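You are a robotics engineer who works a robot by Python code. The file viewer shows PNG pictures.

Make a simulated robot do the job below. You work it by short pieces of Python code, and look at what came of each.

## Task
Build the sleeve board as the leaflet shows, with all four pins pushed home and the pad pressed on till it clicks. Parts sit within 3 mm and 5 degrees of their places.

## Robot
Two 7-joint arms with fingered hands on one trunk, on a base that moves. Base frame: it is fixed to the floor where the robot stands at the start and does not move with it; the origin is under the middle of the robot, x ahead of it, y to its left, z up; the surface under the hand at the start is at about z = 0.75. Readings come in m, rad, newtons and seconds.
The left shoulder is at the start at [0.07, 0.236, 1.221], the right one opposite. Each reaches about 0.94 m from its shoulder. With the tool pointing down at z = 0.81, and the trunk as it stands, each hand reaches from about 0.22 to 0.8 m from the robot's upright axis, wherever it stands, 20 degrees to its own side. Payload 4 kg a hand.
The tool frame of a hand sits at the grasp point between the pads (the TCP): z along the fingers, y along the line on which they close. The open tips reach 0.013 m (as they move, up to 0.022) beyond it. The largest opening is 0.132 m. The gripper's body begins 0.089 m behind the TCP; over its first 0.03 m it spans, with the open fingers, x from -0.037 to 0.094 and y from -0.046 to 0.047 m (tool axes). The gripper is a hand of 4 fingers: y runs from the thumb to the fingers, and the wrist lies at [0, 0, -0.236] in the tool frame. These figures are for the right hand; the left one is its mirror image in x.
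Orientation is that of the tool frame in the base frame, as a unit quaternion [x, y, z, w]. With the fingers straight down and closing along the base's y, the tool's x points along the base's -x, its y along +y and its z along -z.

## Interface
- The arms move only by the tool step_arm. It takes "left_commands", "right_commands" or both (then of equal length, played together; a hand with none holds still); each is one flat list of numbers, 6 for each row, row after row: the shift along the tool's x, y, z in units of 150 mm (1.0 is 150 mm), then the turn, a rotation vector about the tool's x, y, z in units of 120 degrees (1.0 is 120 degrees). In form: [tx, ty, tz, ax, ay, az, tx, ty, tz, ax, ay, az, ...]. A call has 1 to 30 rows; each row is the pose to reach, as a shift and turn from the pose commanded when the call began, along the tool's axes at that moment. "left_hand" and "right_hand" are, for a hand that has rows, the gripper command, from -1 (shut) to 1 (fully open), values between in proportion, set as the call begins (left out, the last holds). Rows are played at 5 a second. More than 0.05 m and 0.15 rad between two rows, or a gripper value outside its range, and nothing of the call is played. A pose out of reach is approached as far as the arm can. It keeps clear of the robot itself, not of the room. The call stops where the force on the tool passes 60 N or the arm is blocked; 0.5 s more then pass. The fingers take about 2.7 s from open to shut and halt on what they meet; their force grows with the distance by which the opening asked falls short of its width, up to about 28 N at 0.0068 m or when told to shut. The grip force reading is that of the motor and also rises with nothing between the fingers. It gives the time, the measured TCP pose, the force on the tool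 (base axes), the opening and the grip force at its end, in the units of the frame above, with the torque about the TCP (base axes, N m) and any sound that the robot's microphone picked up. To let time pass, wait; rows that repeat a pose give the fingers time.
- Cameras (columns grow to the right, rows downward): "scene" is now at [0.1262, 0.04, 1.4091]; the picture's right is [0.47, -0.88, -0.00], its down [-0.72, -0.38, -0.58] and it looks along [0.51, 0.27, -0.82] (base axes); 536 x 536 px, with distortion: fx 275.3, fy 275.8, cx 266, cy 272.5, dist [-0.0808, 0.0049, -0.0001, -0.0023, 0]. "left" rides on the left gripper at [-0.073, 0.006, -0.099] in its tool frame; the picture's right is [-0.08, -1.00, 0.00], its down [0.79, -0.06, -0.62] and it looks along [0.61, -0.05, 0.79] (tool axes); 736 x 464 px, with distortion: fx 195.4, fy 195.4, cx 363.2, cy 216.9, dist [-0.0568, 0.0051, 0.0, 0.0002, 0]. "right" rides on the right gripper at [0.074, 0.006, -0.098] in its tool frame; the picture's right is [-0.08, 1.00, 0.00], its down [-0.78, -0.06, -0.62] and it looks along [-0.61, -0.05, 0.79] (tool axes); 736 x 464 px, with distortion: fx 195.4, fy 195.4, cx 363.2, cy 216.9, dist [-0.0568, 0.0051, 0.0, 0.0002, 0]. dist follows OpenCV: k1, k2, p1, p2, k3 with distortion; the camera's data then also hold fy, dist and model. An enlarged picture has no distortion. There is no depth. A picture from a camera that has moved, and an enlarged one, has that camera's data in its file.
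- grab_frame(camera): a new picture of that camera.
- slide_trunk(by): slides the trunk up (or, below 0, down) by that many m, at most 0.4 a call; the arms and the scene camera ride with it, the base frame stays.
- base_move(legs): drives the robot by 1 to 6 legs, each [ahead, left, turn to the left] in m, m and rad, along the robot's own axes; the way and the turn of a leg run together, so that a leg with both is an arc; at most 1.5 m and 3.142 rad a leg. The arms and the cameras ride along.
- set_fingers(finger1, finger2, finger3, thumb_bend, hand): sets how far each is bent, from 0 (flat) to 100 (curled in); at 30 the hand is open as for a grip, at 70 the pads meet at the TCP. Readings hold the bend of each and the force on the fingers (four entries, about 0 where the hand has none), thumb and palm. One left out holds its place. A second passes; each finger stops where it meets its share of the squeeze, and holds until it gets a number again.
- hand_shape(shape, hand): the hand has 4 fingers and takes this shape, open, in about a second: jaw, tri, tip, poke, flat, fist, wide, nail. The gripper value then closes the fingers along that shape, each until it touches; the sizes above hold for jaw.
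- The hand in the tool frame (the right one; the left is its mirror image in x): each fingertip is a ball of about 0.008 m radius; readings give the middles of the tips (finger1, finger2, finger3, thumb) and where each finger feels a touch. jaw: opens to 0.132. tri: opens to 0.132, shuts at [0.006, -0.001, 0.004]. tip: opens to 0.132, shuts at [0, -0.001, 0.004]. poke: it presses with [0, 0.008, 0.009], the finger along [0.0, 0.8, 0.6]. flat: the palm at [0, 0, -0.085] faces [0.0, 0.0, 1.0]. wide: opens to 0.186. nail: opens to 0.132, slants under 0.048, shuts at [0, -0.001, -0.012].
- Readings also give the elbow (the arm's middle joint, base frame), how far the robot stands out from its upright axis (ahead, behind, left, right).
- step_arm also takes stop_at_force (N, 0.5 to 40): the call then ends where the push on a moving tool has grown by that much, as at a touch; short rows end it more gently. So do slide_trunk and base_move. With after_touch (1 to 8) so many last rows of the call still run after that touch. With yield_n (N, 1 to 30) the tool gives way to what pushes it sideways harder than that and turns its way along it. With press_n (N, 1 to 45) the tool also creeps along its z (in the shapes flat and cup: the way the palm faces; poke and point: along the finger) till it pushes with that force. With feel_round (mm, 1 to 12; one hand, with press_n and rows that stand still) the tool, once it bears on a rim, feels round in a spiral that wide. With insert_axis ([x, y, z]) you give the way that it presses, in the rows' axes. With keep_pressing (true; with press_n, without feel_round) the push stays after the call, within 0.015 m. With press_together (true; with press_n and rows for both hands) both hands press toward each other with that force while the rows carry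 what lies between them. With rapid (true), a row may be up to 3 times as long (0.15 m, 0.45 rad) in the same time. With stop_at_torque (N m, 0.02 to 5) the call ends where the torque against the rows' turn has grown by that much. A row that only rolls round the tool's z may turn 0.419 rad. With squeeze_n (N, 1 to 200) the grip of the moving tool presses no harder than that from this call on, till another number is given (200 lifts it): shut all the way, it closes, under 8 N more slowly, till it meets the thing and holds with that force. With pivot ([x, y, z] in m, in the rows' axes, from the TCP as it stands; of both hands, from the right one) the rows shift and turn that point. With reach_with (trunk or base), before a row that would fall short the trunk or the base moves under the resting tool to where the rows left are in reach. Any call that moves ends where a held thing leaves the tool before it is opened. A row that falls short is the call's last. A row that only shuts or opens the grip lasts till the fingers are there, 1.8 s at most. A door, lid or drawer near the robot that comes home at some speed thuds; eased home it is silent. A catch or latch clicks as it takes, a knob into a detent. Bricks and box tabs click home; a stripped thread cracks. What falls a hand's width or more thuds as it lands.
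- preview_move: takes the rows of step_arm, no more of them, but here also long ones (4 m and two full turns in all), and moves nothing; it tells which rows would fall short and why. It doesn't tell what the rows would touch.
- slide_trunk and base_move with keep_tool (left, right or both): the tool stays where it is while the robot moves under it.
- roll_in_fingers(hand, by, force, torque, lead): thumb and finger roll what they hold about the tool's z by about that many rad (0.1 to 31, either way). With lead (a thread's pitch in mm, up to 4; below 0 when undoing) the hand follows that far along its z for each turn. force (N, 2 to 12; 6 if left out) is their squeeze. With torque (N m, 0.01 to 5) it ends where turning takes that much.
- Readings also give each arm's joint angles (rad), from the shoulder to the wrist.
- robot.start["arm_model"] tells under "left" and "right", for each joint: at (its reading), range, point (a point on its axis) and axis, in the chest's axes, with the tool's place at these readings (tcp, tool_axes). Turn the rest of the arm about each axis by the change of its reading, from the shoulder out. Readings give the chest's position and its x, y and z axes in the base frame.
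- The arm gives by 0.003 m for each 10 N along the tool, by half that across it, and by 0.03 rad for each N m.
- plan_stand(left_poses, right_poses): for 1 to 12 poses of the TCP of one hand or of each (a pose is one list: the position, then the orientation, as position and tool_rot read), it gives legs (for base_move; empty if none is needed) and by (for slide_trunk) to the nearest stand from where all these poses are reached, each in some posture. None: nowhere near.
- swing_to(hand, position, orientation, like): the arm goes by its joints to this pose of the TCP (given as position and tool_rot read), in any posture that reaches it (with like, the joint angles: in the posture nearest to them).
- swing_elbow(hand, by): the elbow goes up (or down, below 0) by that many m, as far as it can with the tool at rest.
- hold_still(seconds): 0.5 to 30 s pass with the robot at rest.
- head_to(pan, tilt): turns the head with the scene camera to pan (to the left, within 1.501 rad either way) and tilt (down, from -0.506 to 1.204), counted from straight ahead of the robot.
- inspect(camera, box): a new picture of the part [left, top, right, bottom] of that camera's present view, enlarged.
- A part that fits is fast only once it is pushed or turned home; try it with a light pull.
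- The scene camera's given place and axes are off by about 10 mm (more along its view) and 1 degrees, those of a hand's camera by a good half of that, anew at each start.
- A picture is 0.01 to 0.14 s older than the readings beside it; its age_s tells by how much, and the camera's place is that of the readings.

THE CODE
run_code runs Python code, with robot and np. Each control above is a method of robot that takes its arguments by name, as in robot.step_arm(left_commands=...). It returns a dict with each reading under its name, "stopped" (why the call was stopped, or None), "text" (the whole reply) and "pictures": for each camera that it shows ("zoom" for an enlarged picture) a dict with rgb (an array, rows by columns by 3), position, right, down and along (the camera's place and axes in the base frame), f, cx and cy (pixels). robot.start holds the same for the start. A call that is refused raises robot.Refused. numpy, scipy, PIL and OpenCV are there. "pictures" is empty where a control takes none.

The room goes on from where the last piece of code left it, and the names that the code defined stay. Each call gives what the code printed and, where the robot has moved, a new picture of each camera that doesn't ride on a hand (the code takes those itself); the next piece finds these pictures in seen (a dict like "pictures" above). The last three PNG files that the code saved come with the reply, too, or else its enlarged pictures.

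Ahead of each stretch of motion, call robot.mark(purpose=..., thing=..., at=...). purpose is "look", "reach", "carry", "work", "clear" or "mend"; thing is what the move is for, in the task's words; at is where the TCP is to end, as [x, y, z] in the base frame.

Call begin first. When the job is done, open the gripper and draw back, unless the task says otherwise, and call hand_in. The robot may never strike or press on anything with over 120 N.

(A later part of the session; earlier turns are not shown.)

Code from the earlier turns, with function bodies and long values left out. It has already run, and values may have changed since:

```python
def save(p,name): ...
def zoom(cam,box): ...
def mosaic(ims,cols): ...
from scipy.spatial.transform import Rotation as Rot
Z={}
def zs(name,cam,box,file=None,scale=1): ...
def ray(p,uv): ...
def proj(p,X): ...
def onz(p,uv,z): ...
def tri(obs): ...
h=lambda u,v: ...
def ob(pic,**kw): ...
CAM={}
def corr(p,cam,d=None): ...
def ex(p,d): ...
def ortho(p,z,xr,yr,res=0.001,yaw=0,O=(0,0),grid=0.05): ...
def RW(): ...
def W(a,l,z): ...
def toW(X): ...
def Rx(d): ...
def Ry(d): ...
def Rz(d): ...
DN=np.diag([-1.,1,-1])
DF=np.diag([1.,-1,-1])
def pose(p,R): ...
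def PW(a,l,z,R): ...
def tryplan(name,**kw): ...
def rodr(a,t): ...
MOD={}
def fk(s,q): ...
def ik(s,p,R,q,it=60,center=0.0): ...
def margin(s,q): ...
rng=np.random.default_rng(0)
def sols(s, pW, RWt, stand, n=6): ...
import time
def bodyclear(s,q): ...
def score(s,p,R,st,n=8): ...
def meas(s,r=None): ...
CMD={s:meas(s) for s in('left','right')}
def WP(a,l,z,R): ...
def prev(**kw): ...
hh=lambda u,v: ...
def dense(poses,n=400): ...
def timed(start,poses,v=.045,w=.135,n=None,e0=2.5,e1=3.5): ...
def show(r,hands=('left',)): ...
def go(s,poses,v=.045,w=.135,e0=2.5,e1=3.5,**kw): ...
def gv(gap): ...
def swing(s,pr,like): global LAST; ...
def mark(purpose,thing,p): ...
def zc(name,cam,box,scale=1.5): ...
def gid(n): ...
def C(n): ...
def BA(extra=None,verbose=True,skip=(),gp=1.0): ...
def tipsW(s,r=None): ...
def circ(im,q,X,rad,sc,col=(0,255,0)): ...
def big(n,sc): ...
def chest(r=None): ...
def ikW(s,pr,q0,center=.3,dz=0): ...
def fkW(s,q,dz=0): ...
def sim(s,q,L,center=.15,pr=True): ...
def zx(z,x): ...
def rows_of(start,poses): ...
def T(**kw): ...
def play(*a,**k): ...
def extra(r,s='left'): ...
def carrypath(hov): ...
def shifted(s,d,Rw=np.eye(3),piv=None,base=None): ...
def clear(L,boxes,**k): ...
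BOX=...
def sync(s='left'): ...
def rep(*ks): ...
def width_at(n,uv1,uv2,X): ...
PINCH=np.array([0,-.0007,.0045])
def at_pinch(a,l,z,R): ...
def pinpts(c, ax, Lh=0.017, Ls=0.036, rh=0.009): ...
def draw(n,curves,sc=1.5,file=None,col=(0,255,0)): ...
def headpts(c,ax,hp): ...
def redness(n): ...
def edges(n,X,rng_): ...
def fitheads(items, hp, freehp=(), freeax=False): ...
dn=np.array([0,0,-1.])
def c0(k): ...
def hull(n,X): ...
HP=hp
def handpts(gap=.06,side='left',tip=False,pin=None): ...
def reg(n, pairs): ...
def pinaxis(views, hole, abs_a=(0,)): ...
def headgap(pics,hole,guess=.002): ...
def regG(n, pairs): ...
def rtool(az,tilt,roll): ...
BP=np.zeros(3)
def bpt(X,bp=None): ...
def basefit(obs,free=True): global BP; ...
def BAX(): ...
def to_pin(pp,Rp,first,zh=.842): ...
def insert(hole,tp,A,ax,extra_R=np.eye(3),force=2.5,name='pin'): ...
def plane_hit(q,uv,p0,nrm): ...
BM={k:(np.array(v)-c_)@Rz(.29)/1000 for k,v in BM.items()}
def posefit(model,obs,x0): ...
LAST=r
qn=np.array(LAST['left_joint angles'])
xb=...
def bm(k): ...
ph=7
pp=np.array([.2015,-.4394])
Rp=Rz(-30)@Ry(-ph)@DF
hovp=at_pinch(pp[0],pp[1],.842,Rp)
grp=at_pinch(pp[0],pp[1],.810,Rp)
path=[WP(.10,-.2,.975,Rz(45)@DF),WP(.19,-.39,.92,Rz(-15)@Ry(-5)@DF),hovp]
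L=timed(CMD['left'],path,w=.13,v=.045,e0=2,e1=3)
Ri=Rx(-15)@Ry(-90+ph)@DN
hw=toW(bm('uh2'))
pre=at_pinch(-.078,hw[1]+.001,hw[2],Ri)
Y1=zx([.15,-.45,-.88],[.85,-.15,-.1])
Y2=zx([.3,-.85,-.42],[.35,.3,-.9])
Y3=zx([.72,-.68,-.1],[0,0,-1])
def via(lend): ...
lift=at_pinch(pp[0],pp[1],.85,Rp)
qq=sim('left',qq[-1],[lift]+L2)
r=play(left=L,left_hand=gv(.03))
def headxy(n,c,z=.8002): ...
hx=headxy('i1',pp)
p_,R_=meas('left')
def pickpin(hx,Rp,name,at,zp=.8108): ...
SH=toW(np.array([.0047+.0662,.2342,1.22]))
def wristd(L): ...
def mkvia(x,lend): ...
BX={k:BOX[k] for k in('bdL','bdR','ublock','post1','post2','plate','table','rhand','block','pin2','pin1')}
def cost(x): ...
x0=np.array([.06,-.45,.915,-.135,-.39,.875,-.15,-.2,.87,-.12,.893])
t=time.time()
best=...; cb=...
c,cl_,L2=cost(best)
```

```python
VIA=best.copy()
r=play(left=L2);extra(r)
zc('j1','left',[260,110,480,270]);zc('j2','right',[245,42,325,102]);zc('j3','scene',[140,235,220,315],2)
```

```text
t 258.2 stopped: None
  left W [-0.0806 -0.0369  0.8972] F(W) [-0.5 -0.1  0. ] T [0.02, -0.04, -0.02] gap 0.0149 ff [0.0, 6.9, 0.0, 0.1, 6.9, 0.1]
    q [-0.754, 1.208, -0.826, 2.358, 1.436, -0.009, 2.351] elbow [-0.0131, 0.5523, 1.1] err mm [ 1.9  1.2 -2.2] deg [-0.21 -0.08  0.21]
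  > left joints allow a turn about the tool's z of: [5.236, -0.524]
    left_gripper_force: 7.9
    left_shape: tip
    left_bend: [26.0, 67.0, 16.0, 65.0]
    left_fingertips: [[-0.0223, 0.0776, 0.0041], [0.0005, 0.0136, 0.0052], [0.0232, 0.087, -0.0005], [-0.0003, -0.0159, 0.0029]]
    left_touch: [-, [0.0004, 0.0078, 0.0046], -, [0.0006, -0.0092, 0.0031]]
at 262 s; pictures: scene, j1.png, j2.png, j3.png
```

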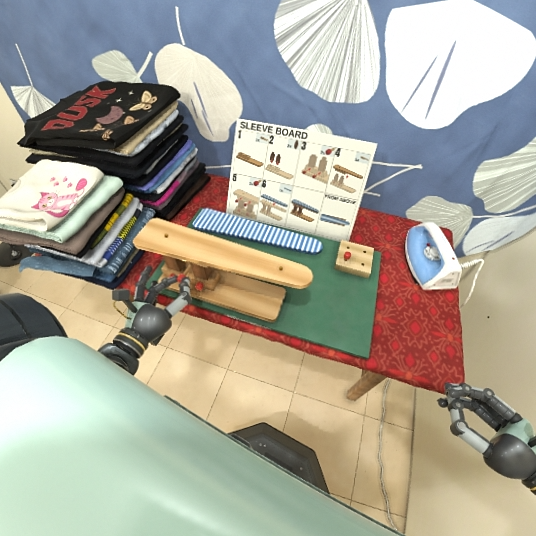

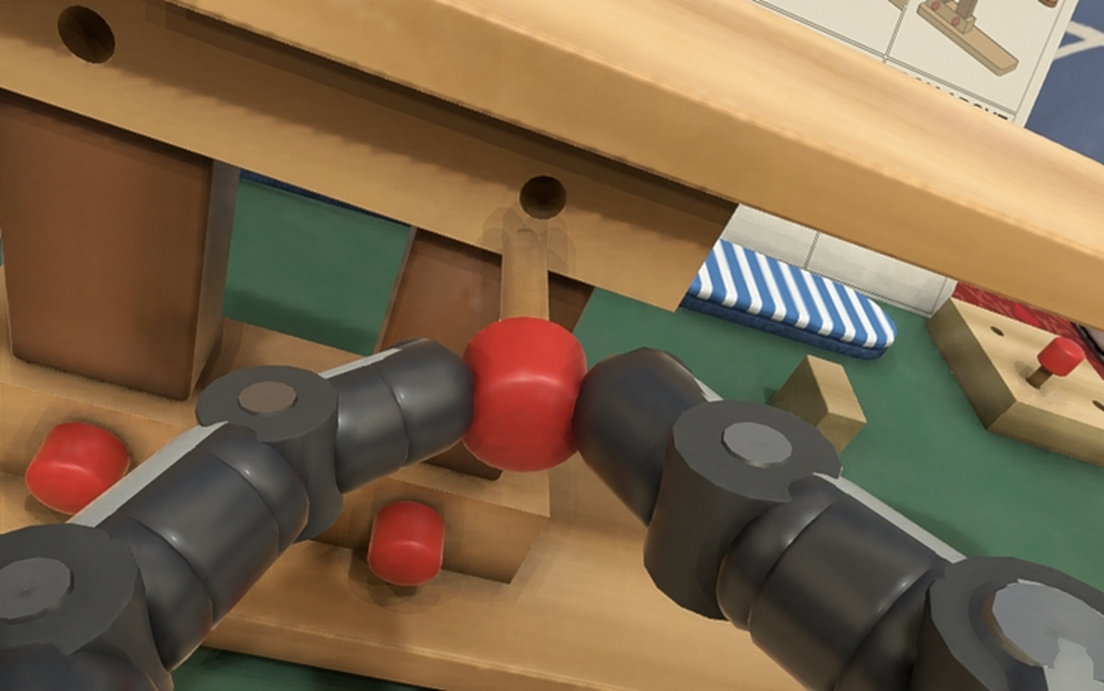

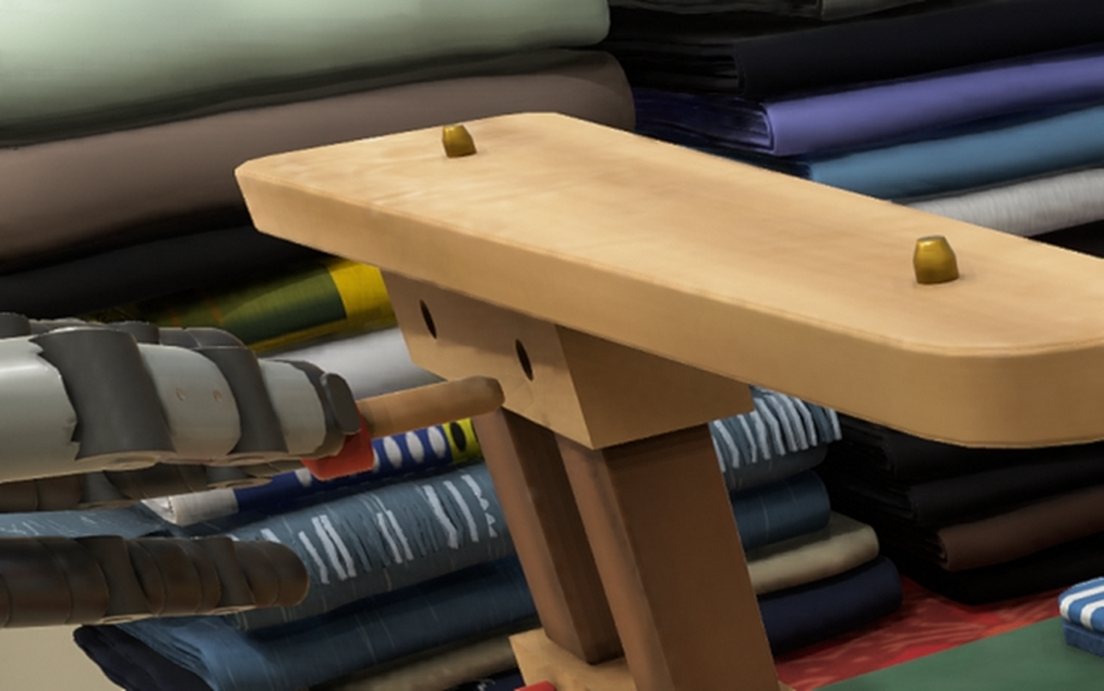

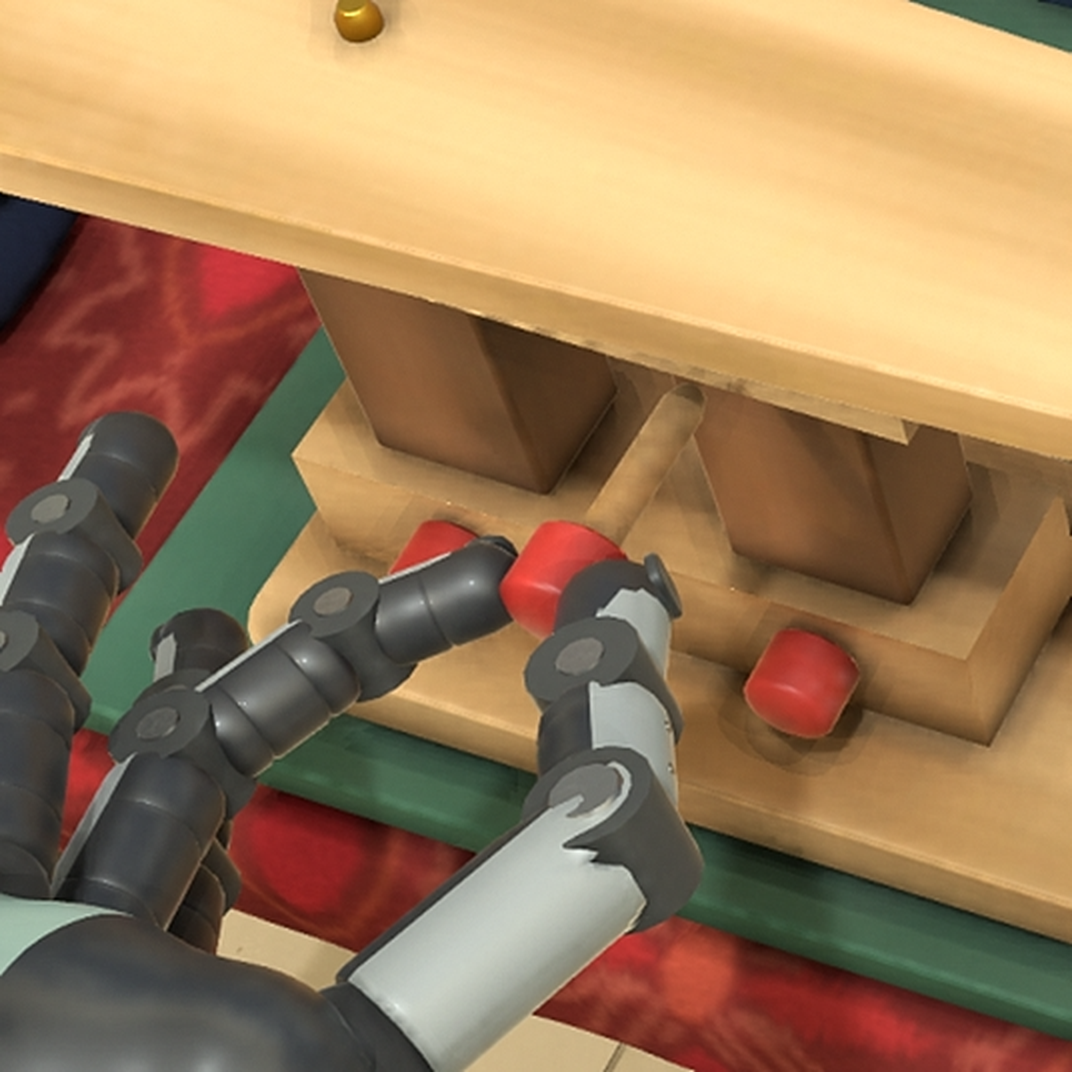

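View j1.png

```text
The path j1.png is not an absolute path, it should start with `/`. Maybe you meant /j1.png?
```

```python
import inspect as _ins
import os;print(os.getcwd())
q1=reg('j1',[(bm('uh2'),hh(543,197))]);q2=reg('j2',[(bm('uh2'),hh(524,360))]);q3=reg('j3',[(bm('ubNR'),h(907,444))])
print(proj(q1,bm('uh1'))*1.5,proj(q1,bm('ubNR'))*1.5,proj(q2,bm('uh1'))*1.5,proj(q2,bm('ubNR'))*1.5)
tp,A,ax=pinaxis([(q1,hh(525,229),hh(525,250),hh(524,316)),(q2,hh(502,391),hh(480,395),hh(365,418)),(q3,h(692,391),h(680,412),h(606,530))],toW(bm('uh2')))
print(toW(bm('uh2')))
from PIL import Image
for n in ['j1','j2','j3']:
    Image.open(n+'.png').save(n+'_v.png')
```

```text
/workdir/runs/start0
  reg j1 mm 1.41
  reg j2 mm 1.03
  reg j3 mm 0.12
[89.8063 35.5213] [674.2564 311.3758] [426.9336 317.9083] [592.6316 449.7284]
tip [-0.0258 -0.038   0.8943] [1.1 0.6 0.7] near tip [-0.0288 -0.0384  0.8939] [-0.01 -0.01  0.01] near head [-0.0618 -0.0385  0.8943] [-0.29 -0.28  0.36]
offset to hole mm [10.4 -1.6  5.2] yaw,pitch-up deg [ 0.2 -0.7]
[-0.0184 -0.04    0.8991]
at 262 s; pictures: j1_v.png, j2_v.png, j3_v.png
```

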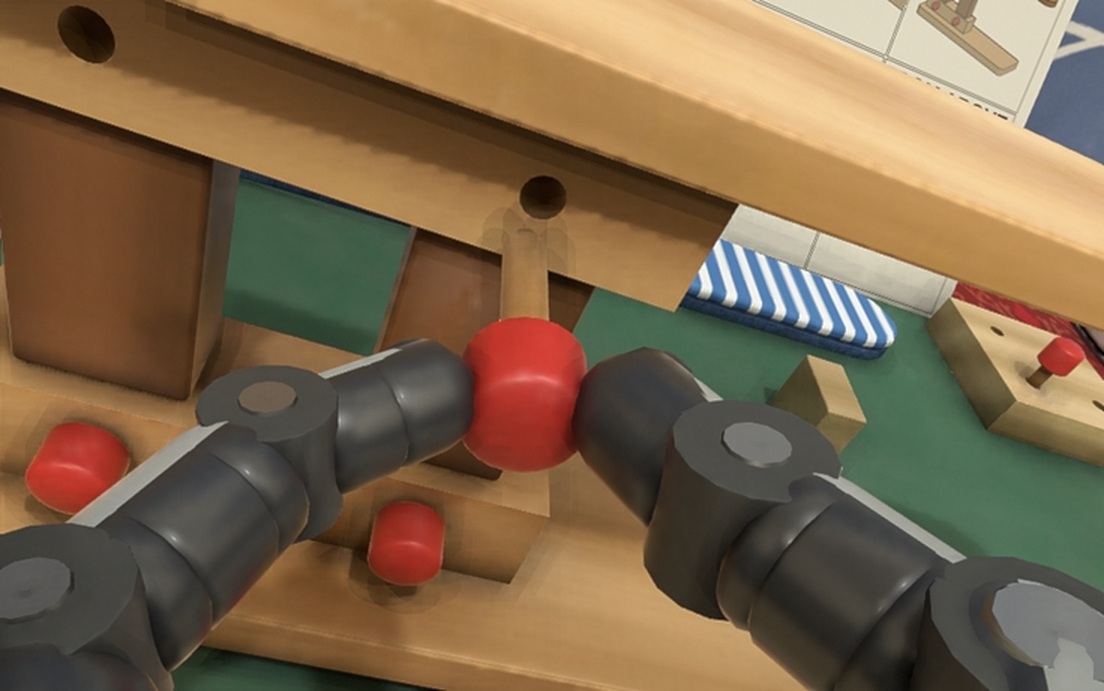

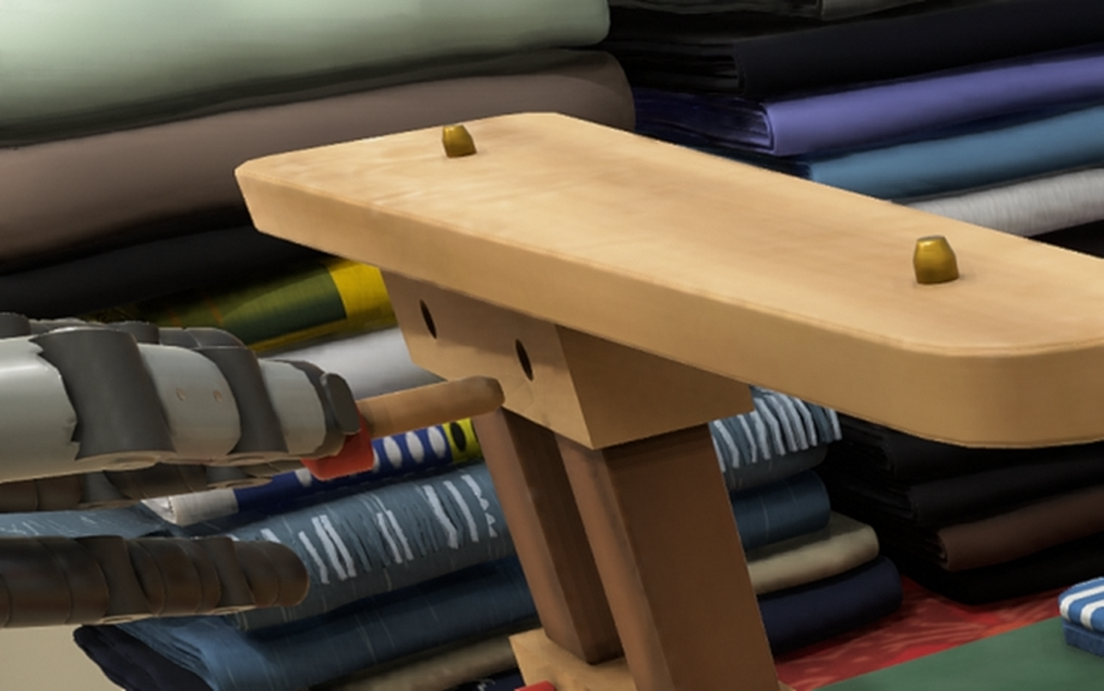

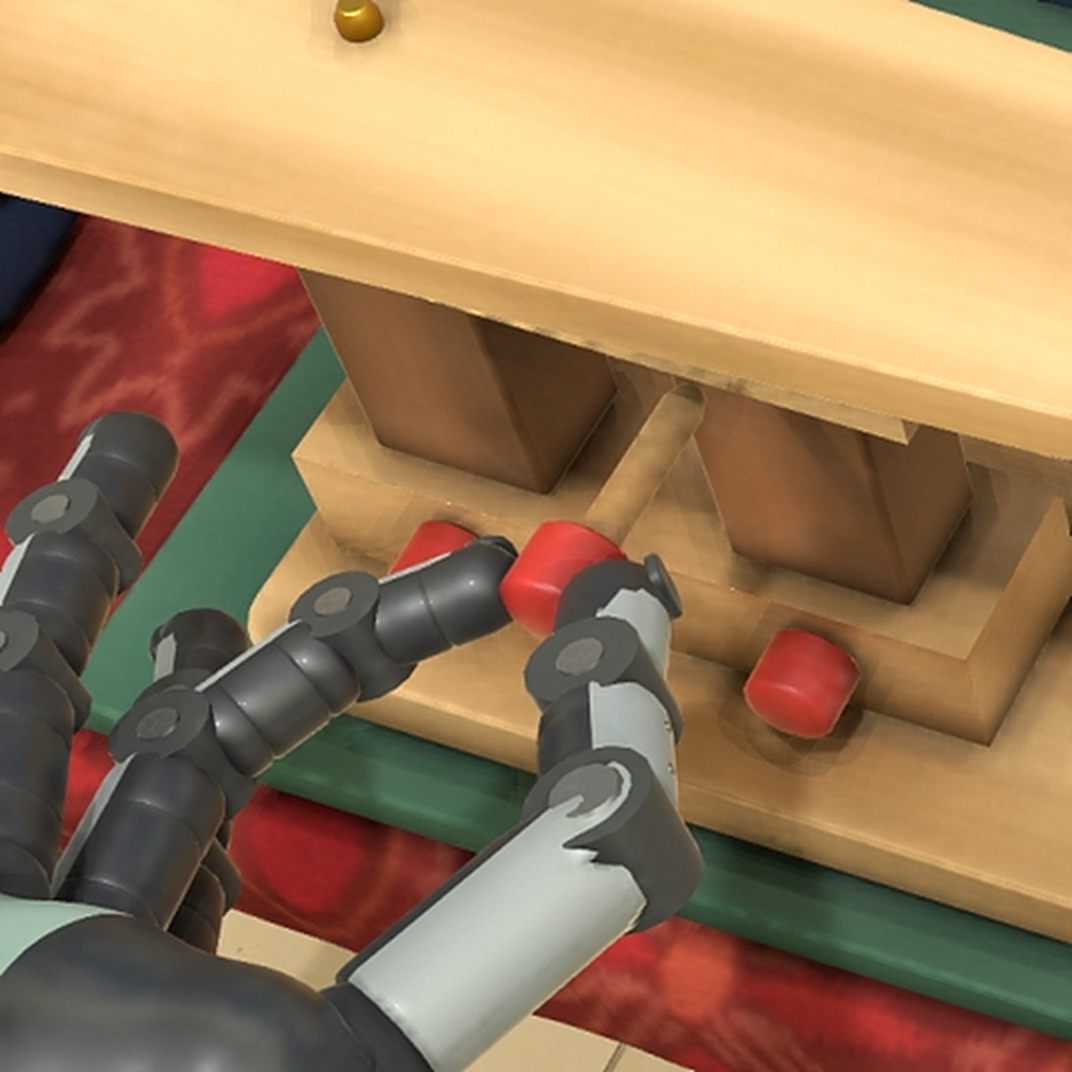

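```python
def insert2(hole,tp,A,ax,short=.009,force=2.5,name='pin'):
    sync();off=toW(hole)-A;by=np.degrees(BP[2])
    Rc=Rz(by-np.degrees(ax[1]))@Ry(np.degrees(ax[2]))
    trav=toW(hole)[0]+.038-tp[0]-short;lead=max(.002,toW(hole)[0]-tp[0]-.005)
    a1=shifted('left',(lead,off[1],off[2]),Rc,A);a2=shifted('left',(trav,off[1]+.03*BP[2],off[2]),Rc,A)
    mark('work',name,a2[0]);w0=toW(CMD['left'][0])
    L=timed(CMD['left'],[a1],n=3,e0=1,e1=1)+timed(a1,[a2],v=.0035,e0=0,e1=2)
    r=play(left=L,stop_at_force=force);extra(r);print('travel',toW(meas('left')[0])[0]-w0[0],'of',trav,'rows',len(L));return r
r=insert2(bm('uh2'),tp,A,ax,name='third pin')
zc('k1','left',[250,130,480,275]);zc('k2','right',[300,100,500,230])
```

```text
t 265.8 stopped: None
  left W [-0.0447 -0.0391  0.9004] F(W) [ 0.6 -0.2 -0.5] T [0.0, -0.01, -0.01] gap 0.0149 ff [0.1, 6.9, 0.0, 0.0, 7.1, 0.0]
    q [-0.784, 1.176, -0.639, 2.34, 1.3, -0.079, 2.367] elbow [-0.0189, 0.5518, 1.095] err mm [-0.6 -0.8 -1.3] deg [ 0.39 -0.21 -0.22]
  > left joints allow a turn about the tool's z of: [5.236, -0.524]
    left_gripper_force: 8.1
    left_shape: tip
    left_bend: [26.0, 67.0, 16.0, 65.0]
    left_fingertips: [[-0.0223, 0.0776, 0.0041], [0.0005, 0.0136, 0.0052], [0.0232, 0.087, -0.0005], [-0.0003, -0.0159, 0.0029]]
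    left_touch: [-, [0.001, 0.0077, 0.0048], -, [0.0006, -0.0086, 0.0033]]
travel 0.035816970800588016 of 0.0364275588967252 rows 14
at 268 s; pictures: scene, k1.png, k2.png
```

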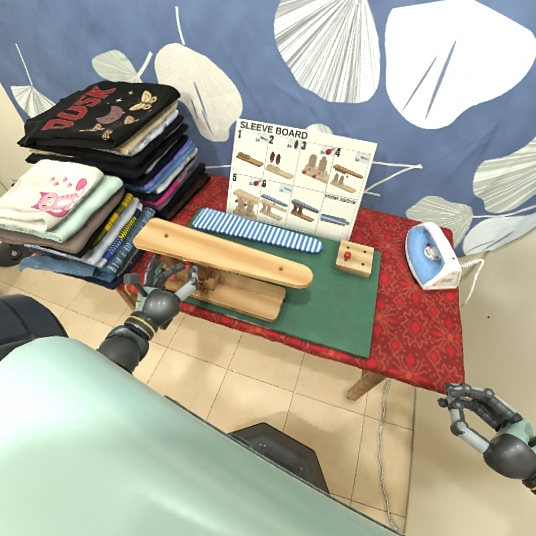

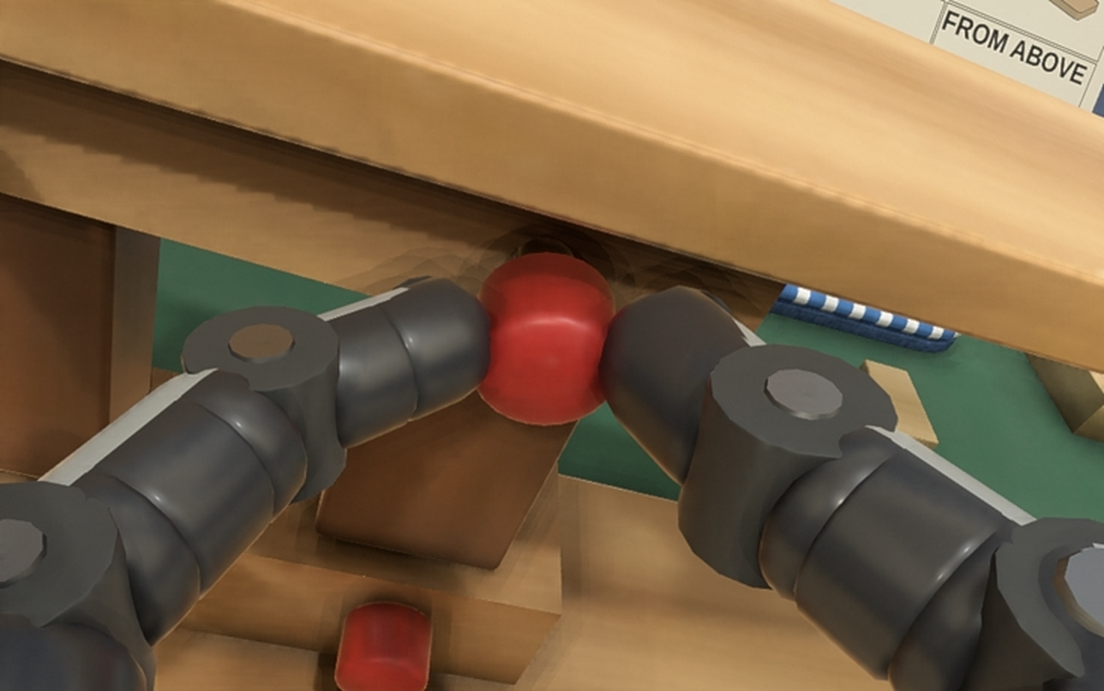

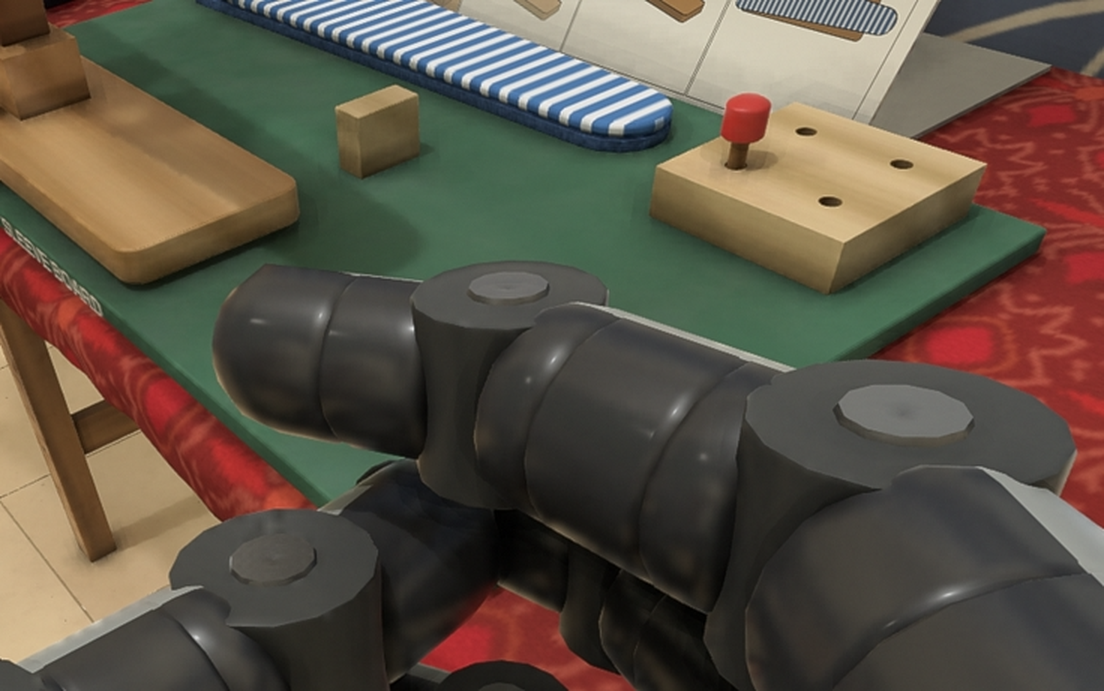

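```python
def box_around(cam,X,w,asp=None):
    p=robot.grab_frame(camera=cam)['pictures'][cam];CAM['_t']=cam;Z['_t']=p;uv=proj(C('_t'),X)
    H,Wd=p['rgb'].shape[:2];hgt=w*H/Wd
    return [int(uv[0]-w/2),int(uv[1]-hgt/2),int(uv[0]+w/2),int(uv[1]+hgt/2)]
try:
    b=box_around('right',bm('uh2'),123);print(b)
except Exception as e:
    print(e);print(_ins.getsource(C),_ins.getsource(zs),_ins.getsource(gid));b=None
if b: zc('k2','right',b)
```

```text
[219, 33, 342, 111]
at 271 s; pictures: k2.png
```

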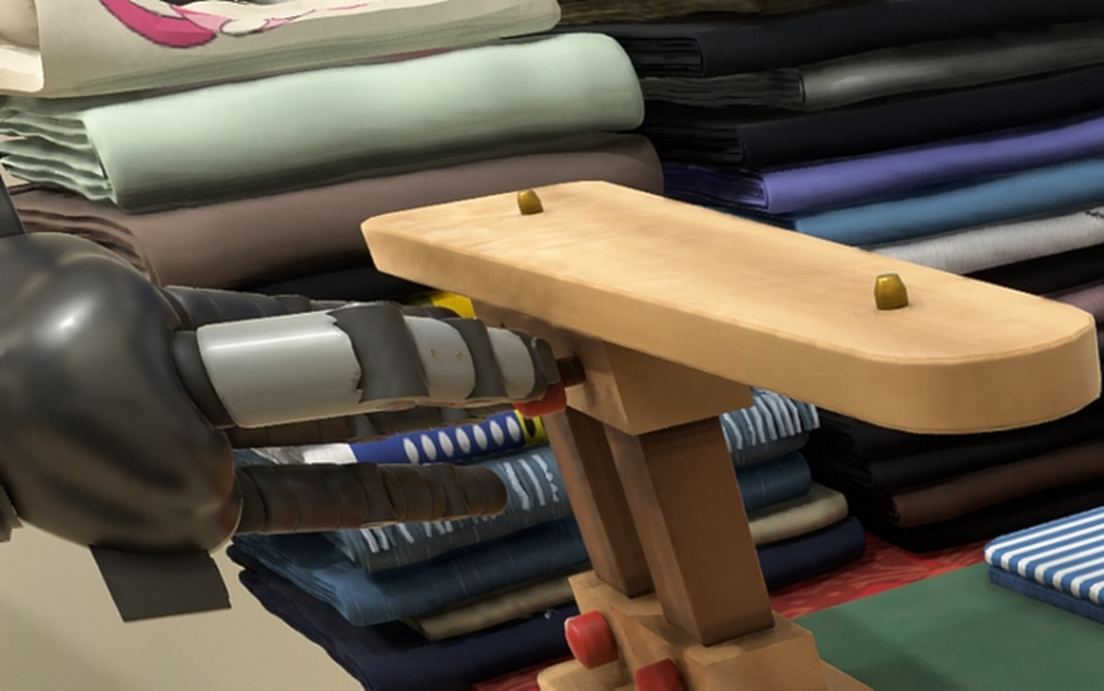

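```python
print(BM);print(xb)
p_,R_=meas('left')
q1=C('k1');o,d=ray(q1,hh(803,392))
# thumb joint cap lies on the tool plane x=-0.010..-0.012
for xx in(-.009,-.011,-.013):
    t=(xx-(o-p_)@R_[:,0])/(d@R_[:,0]);X=o+t*d;print(xx,(X-p_)@R_,toW(X),proj(C('k2'),X)*1.5)
    for uv in[(755,346),(890,410)]:
        o2,d2=ray(q1,hh(*uv));t=(xx-(o2-p_)@R_[:,0])/(d2@R_[:,0]);X=o2+t*d2;print('    edge',toW(X))
print(proj(C('k2'),np.array([W(-.04,-.07,.916),W(-.04,-.07,.932),bm('ubNR'),bm('uh2')]))*1.5)
headgap(['k1'],bm('uh2'),.01)
```

```text
{'uh2': array([-0.022, -0.04 ,  0.014]), 'uh1': array([-0.022,  0.04 ,  0.014]), 'ubNR': array([-0.022, -0.075,  0.   ]), 'ubFR': array([ 0.022, -0.075,  0.   ]), 'ubNL': array([-0.022,  0.075,  0.   ]), 'st1': array([0.0002, 0.035 , 0.0529]), 'st2': array([ 0.0002, -0.2443,  0.0529])}
[ 0.0035  0.      0.885   0.0058  0.0148 -0.0038]
-0.009 [-0.009  -0.0298 -0.0114] [-0.0554 -0.0651  0.9178] [463.6652 329.7869]
    edge [-0.0469 -0.0619  0.916 ]
    edge [-0.0577 -0.0739  0.9204]
-0.011 [-0.011  -0.0286 -0.0141] [-0.0579 -0.0634  0.9197] [451.0455 323.0109]
    edge [-0.0497 -0.0602  0.918 ]
    edge [-0.0602 -0.0718  0.9222]
-0.013 [-0.013  -0.0274 -0.0169] [-0.0604 -0.0616  0.9216] [438.3533 316.196 ]
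    edge [-0.0525 -0.0586  0.9199]
    edge [-0.0626 -0.0697  0.924 ]
[[519.6882 328.8758]
 [496.8625 262.3559]
 [627.7284 436.2588]
 [575.5561 368.2351]]
head underside rel. hole mm [-11.7  -1.4   2.4] [[('k1', 24)]] 0.44
at 271 s; pictures: none, as the robot has not moved
```

```python
def pushhome(hole,gapleft,name,force=3.0):
    sync();p_,R_=meas('left');pn=toW(p_+R_@PINCH);hW=toW(hole)
    top=hW[0]-gapleft-.016
    b=shifted('left',(top-.013-pn[0],hW[1]-pn[1],hW[2]-pn[2]+.0005))
    e=shifted('left',(hW[0]-.016-.008+.003-pn[0],hW[1]-pn[1],hW[2]-pn[2]+.0005))
    mark('work',name,e[0])
    bk=shifted('left',(top-.013-pn[0],0,0))
    r=play(left=[CMD['left']]*3+timed(CMD['left'],[bk],v=.007,e0=1,e1=1.5),left_hand=gv(.023),quiet=True)
    r=play(left=[b]*3,left_hand=-1,squeeze_n=5);extra(r)
    r=play(left=timed(b,[e],v=.0022,e0=1,e1=0),stop_at_force=force);extra(r)
    p_,R_=meas('left');print('pinch to face mm',(hW[0]-toW(p_+R_@PINCH)[0])*1000,'tips',toW(tipsW('left')))
    return r
r=pushhome(bm('uh2'),.0105,'third pin')
zc('k1','left',[250,130,480,275]);zc('k2','right',[219,33,342,111])
```

```text
t 275.9 stopped: None
  left W [-0.0632 -0.0387  0.8997] F(W) [ 0.9  0.1 -0.1] T [0.0, -0.01, 0.01] gap 0.0 ff [0.0, 0.0, 0.1, 0.0, 0.0, 0.0]
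    q [-0.831, 1.171, -0.658, 2.353, 1.335, -0.028, 2.353] elbow [-0.0245, 0.5465, 1.0963] err mm [-0.8  0.4 -0.1] deg [0. 0. 0.]
  > left joints allow a turn about the tool's z of: [5.236, -0.524]
    left_mean force: [0.1, 0.18, -0.11]
    left_gripper_force: 4.6
    left_shape: tip
    left_bend: [11.0, 71.0, 13.0, 70.0]
    left_fingertips: [[-0.0236, 0.0926, -0.0039], [0.0, 0.0046, 0.0044], [0.023, 0.0921, -0.0042], [0.0001, -0.0081, 0.004]]
t 278.5 stopped: None
  left W [-0.0446 -0.0384  0.9004] F(W) [-2.1  0.4  0.5] T [0.0, -0.02, 0.01] gap 0.0 ff [0.0, 0.1, 0.0, 0.1, 0.0, 0.0]
    q [-0.787, 1.173, -0.635, 2.335, 1.299, -0.075, 2.37] elbow [-0.0206, 0.5473, 1.0966] err mm [-0.7  0.7  0.6] deg [-0.01 -0.02 -0.16]
  > left joints allow a turn about the tool's z of: [5.236, -0.524]
    left_gripper_force: 5.4
    left_shape: tip
    left_bend: [12.0, 71.0, 22.0, 70.0]
    left_fingertips: [[-0.0231, 0.0922, -0.0021], [0.0, 0.0046, 0.0044], [0.0231, 0.0822, 0.0022], [0.0001, -0.0081, 0.004]]
pinch to face mm 21.74821513545952 tips [[-0.043   0.0567  0.8992]
 [-0.0402 -0.0341  0.8988]
 [-0.0438  0.0351  0.8569]
 [-0.0408 -0.0464  0.902 ]]
at 281 s; pictures: scene, k1.png, k2.png
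```

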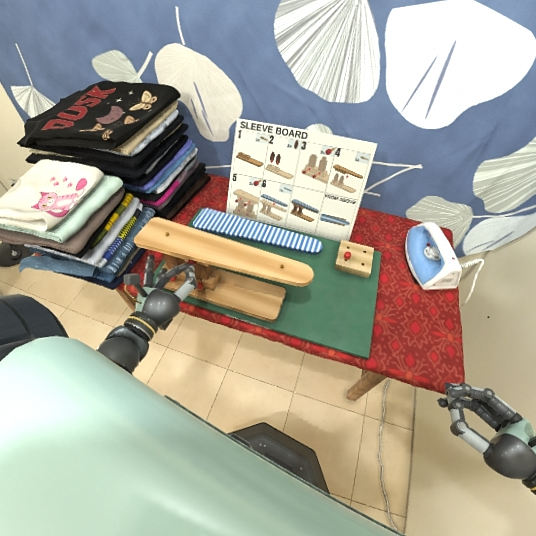

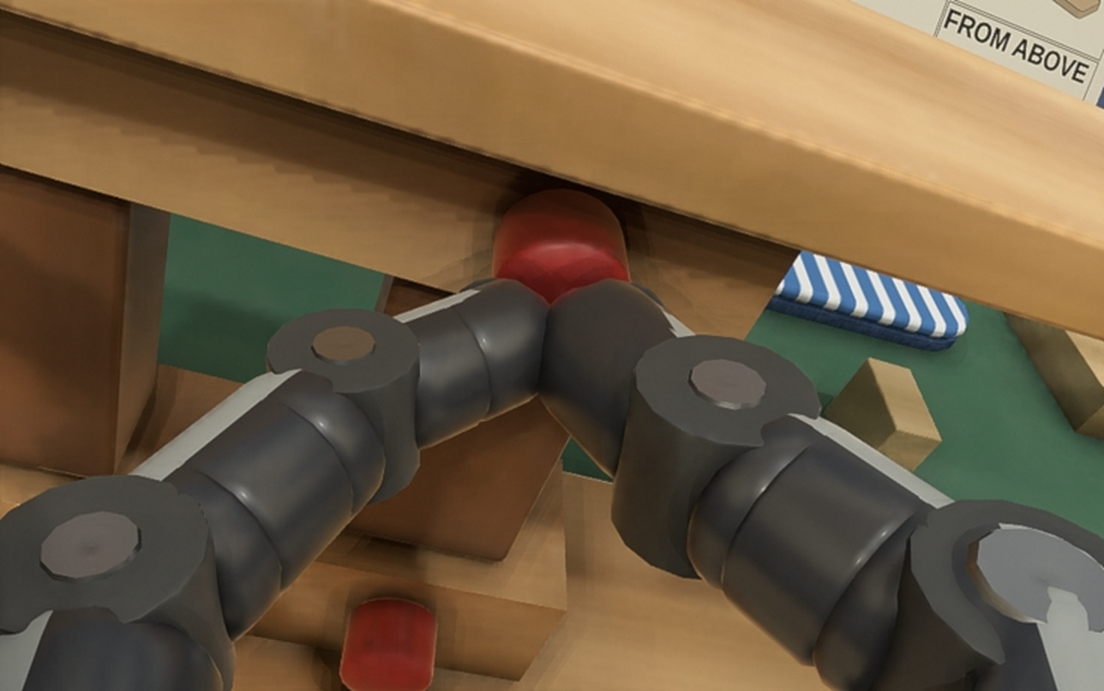

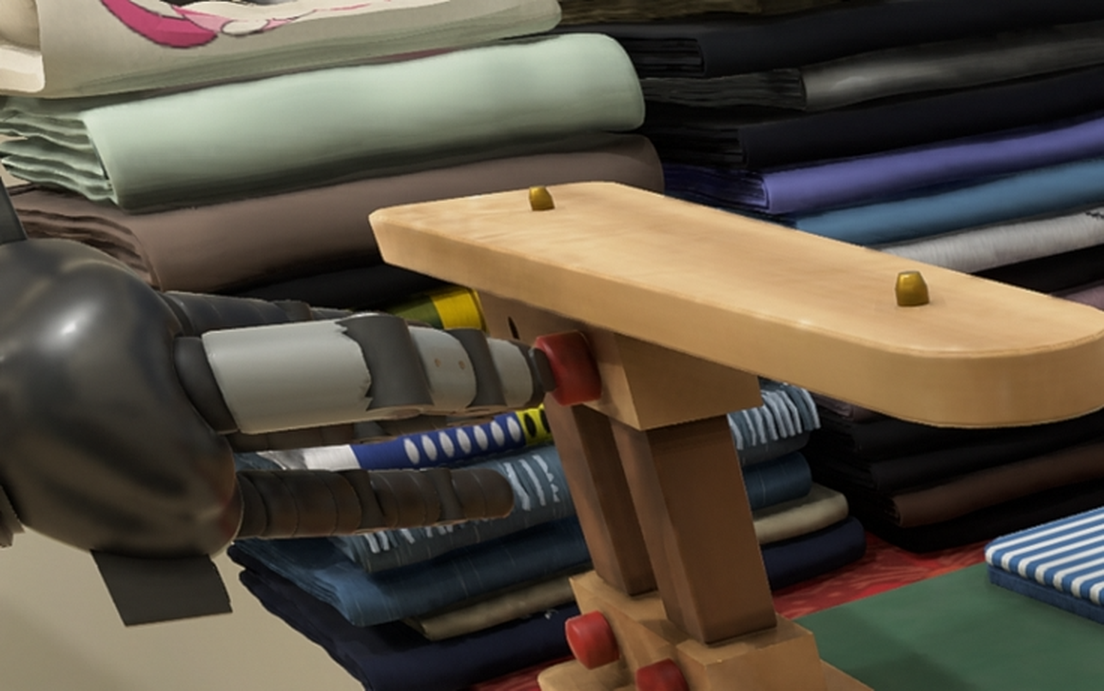

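```python
print(VIA)
for Y in (Y1,Y2,Y3,Ri): print(Y.round(2))
sync()
Rp=Rz(-30)@Ry(-7)@DF
hov=at_pinch(.2011,-.3893,.842,Rp)
V=mkvia(VIA,-.04)
for v in V: print(toW(v[0]))
bk=shifted('left',(-.035,0,0))
L=timed(CMD['left'],[bk]+V[::-1]+[hov],e0=3,e1=3.5)
print(len(L),clear(L,BOX,gap=.03,tip=True))
```

```text
[ 0.028  -0.4649  0.9215 -0.1548 -0.3899  0.8601 -0.1475 -0.1992  0.867  -0.1225  0.9011]
[[ 0.98 -0.11  0.15]
 [-0.03 -0.89 -0.45]
 [ 0.18  0.44 -0.88]]
[[ 0.29  0.91  0.3 ]
 [ 0.5   0.13 -0.85]
 [-0.82  0.4  -0.42]]
[[-0.07  0.69  0.72]
 [ 0.07  0.73 -0.68]
 [-0.99  0.   -0.1 ]]
[[-0.12  0.    0.99]
 [-0.26  0.97 -0.03]
 [-0.96 -0.26 -0.12]]
[ 0.028  -0.4649  0.9215]
[-0.1548 -0.3899  0.8601]
[-0.1475 -0.1992  0.867 ]
[-0.1225 -0.085   0.9011]
34 {'post1': (0.0249, 0, 4), 'block': (0.0433, 0, 15), 'plate': (0.0619, 0, 11), 'pins': (0.0185, 33, 17), 'iron': (0.0385, 30, 11), 'stack': (0.1126, 0, 0), 'table': (0.0697, 33, 4), 'post2': (0.0275, 0, 6), 'pin2': (0.0644, 6, 11), 'pin1': (0.0387, 0, 15), 'bdL': (0.0029, 0, 17), 'bdR': (0.0298, 0, 18), 'ublock': (0.0173, 0, 4), 'prop': (0.1253, 33, 18), 'rhand': (0.0705, 23, 0)}
at 281 s; pictures: none, as the robot has not moved
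```

```python
print(wristd(L))
qs=sim('left',np.array(LAST['left_joint angles']),L)
r=prev(left=L[:30]);print(r['text'] if r else r)
```

```text
0.30507490770365303
     0 [-0.8   1.18 -0.64  2.33  1.3  -0.06  2.37] 0.0 [-0.02  0.55  1.1 ]
     3 [-0.93  1.24 -0.77  2.39  1.3   0.19  2.31] 0.0 [-0.03  0.56  1.12]
     6 [-0.77  1.28 -0.86  2.3   1.04  0.33  2.15] 0.0 [-0.    0.56  1.12]
     9 [-0.55  1.28 -0.91  2.34  0.66  0.23  1.86] 0.0 [0.02 0.56 1.11]
     12 [-0.24  1.1  -0.93  2.42  0.19 -0.17  1.62] 0.0 [0.04 0.53 1.04]
     15 [ 0.09  1.   -0.93  2.42 -0.27 -0.41  1.67] 0.0 [0.11 0.51 1.02]
     18 [ 0.45  0.88 -0.95  2.37 -0.72 -0.48  1.74] 0.0 [0.19 0.49 1.01]
     21 [ 0.81  0.71 -1.01  2.24 -1.1  -0.43  1.76] 0.0 [0.28 0.44 1.04]
     24 [ 1.11  0.55 -1.14  2.04 -1.28 -0.35  1.57] 0.0 [0.35 0.39 1.1 ]
     27 [ 1.35  0.41 -1.32  1.72 -1.34 -0.24  1.22] 0.0 [0.39 0.34 1.16]
     30 [ 1.5   0.24 -1.58  1.17 -1.34 -0.07  0.65] 0.0 [0.41 0.29 1.2 ]
     33 [ 1.52  0.11 -1.73  0.85 -1.3   0.03  0.39] 0.0 [0.41 0.24 1.2 ]
every row is in reach
left fingertips at the last pose, as now bent (base frame): [[0.566, -0.073, 0.905], [0.607, 0.006, 0.885], [0.614, -0.072, 0.906], [0.609, 0.019, 0.884]]
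at 283 s; pictures: scene
```

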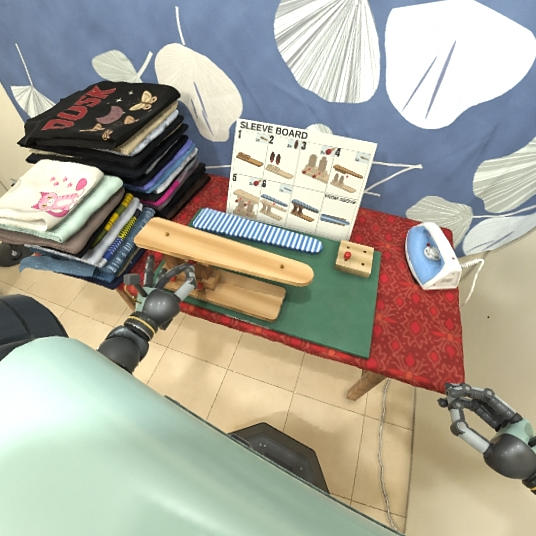

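```python
L=timed(CMD['left'],[bk]+V[::-1]+[hov],v=.0495,w=.149,e0=2.5,e1=3);print(len(L))
mark('reach','fourth pin',hov[0])
r=play(left=L,left_hand=gv(.034));extra(r)
zc('l1','left',[300,160,440,248]);zc('k2','right',[219,33,342,111])
hx=headxy('l1',(.2011,-.3893))
```

```text
30
t 290.6 stopped: None
  left W [ 0.2005 -0.3905  0.8474] F(W) [-0.3 -0.5  0.1] T [0.0, -0.05, 0.0] gap 0.0332 ff [0.1, 0.0, 0.0, 0.1, 0.1, 0.0]
    q [1.599, 0.131, -1.888, 0.96, -1.21, 0.148, 0.506] elbow [0.4168, 0.2495, 1.2182] err mm [ 0.2 -0.9  0.9] deg [-0.31  0.12 -0.09]
  > left joints allow a turn about the tool's z of: [4.014, -2.618]
    left_gripper_force: 0.0
    left_shape: tip
    left_bend: [1.0, 60.0, 1.0, 60.0]
    left_fingertips: [[-0.0227, 0.1032, -0.013], [-0.0001, 0.0247, 0.0047], [0.0222, 0.1017, -0.0124], [-0.0001, -0.0264, 0.004]]
fit [ 0.1996 -0.3891  0.8017] on plane [ 0.2004 -0.3894  0.8002] [[('l1', 25)]] 0.2
at 293 s; pictures: scene, k2.png, l1.png
```

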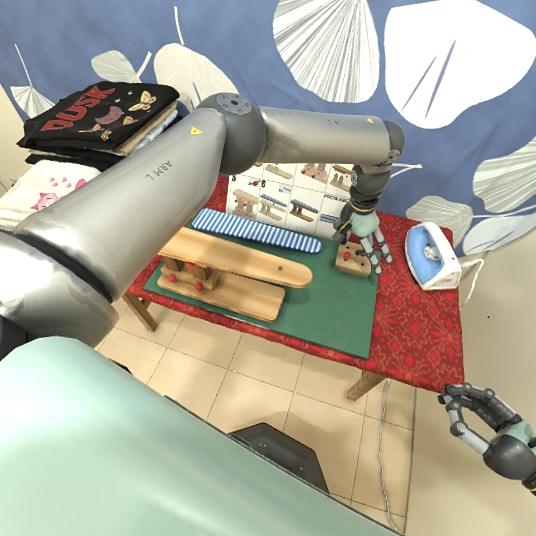

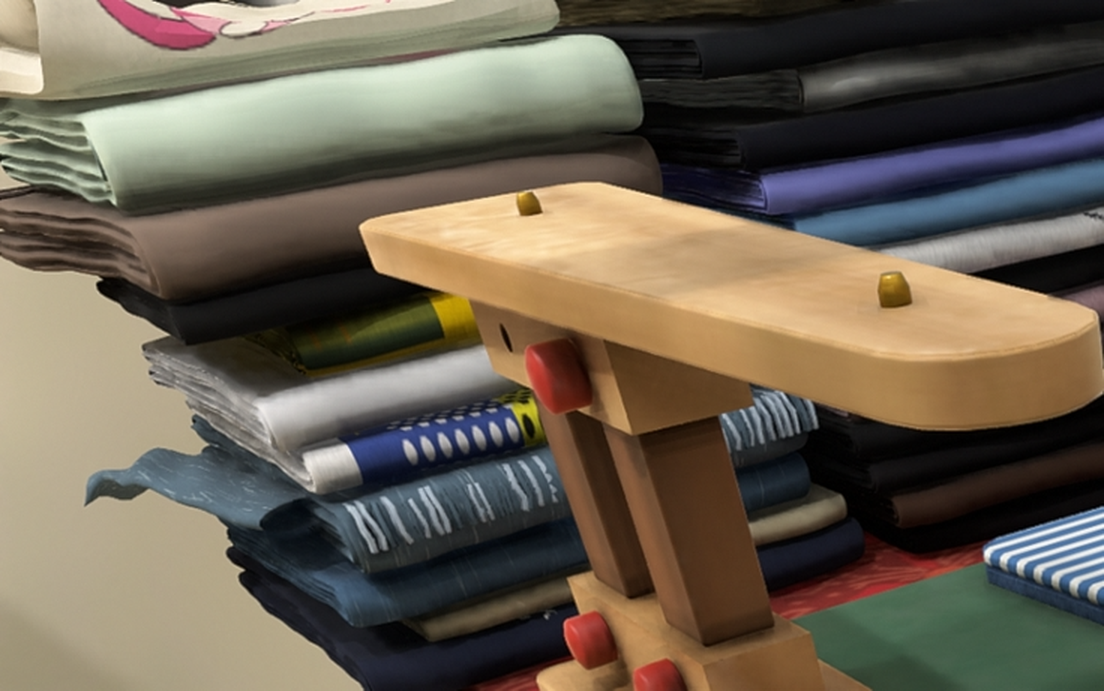

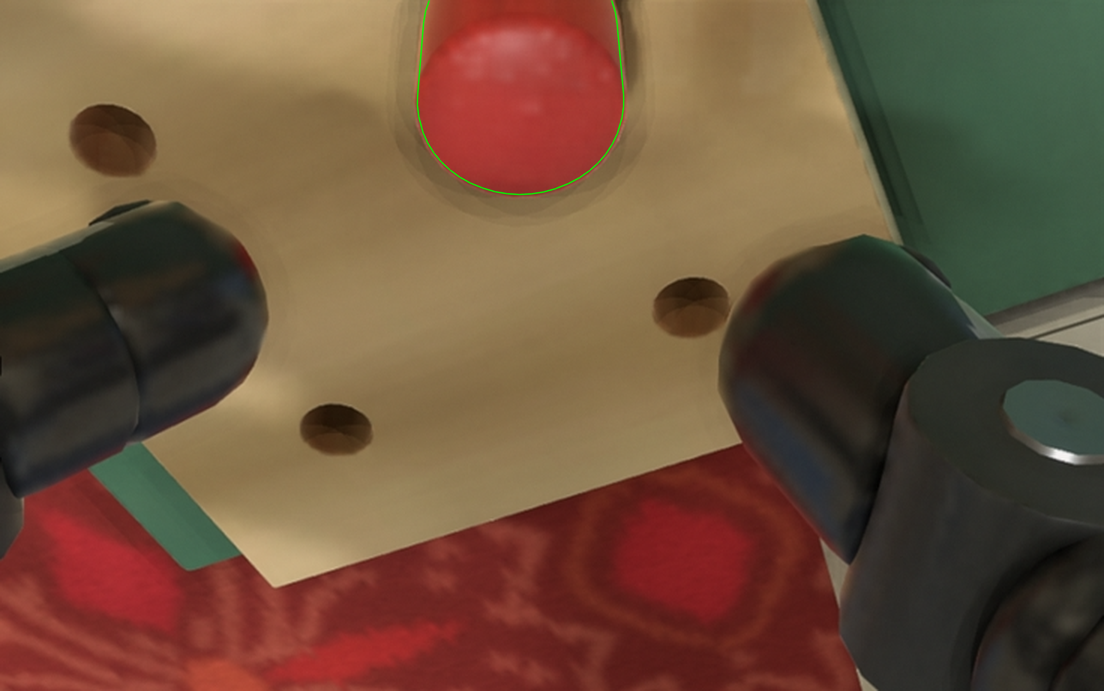

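```python
sync()
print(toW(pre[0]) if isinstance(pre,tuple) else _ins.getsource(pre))
hW=toW(bm('uh1'));print(hW)
pre4=WP(-.0806,.0369+.0015,.9005,Ri)
up=at_pinch(.2004,-.3894,.8508,Rp)
V4=mkvia(VIA,.04)
L4=timed(up,V4+[pre4],v=.047,w=.14,e0=1.5,e1=4)
print(len(L4),wristd(L4),clear(L4,BOX,gap=.018,tip=True,pin=7))
qs=sim('left',np.array(LAST['left_joint angles']),L4+[WP(-.044,.04,.9005,Ri)])
print(MOD['left']['rg'])
```

```text
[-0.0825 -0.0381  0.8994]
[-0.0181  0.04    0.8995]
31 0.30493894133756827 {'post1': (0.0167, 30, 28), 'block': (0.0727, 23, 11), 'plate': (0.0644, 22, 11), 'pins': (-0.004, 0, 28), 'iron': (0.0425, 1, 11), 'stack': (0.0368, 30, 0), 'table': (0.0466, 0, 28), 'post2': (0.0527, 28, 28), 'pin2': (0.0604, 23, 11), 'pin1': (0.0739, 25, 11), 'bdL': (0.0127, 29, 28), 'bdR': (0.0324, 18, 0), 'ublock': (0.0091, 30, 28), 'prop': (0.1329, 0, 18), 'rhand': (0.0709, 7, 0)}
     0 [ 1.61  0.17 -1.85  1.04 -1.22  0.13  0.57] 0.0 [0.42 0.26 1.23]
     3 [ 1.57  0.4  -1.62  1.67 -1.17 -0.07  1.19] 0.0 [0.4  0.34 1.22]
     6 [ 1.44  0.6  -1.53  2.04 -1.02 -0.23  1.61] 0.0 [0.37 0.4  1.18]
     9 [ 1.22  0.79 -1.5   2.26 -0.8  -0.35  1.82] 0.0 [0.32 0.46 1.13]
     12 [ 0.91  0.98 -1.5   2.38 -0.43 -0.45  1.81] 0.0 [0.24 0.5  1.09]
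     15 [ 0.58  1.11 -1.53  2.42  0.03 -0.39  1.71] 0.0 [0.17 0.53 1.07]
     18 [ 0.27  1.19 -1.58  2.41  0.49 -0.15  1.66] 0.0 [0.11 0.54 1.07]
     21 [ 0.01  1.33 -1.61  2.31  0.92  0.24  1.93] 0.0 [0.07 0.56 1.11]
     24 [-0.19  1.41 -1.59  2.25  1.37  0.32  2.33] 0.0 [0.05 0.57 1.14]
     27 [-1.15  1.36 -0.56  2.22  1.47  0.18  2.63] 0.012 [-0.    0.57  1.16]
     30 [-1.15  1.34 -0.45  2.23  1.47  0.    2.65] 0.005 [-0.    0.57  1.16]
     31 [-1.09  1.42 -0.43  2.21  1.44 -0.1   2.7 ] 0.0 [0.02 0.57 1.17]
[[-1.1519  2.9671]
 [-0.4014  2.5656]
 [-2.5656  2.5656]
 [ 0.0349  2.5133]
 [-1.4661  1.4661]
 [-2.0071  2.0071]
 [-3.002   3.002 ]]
at 293 s; pictures: none, as the robot has not moved
```

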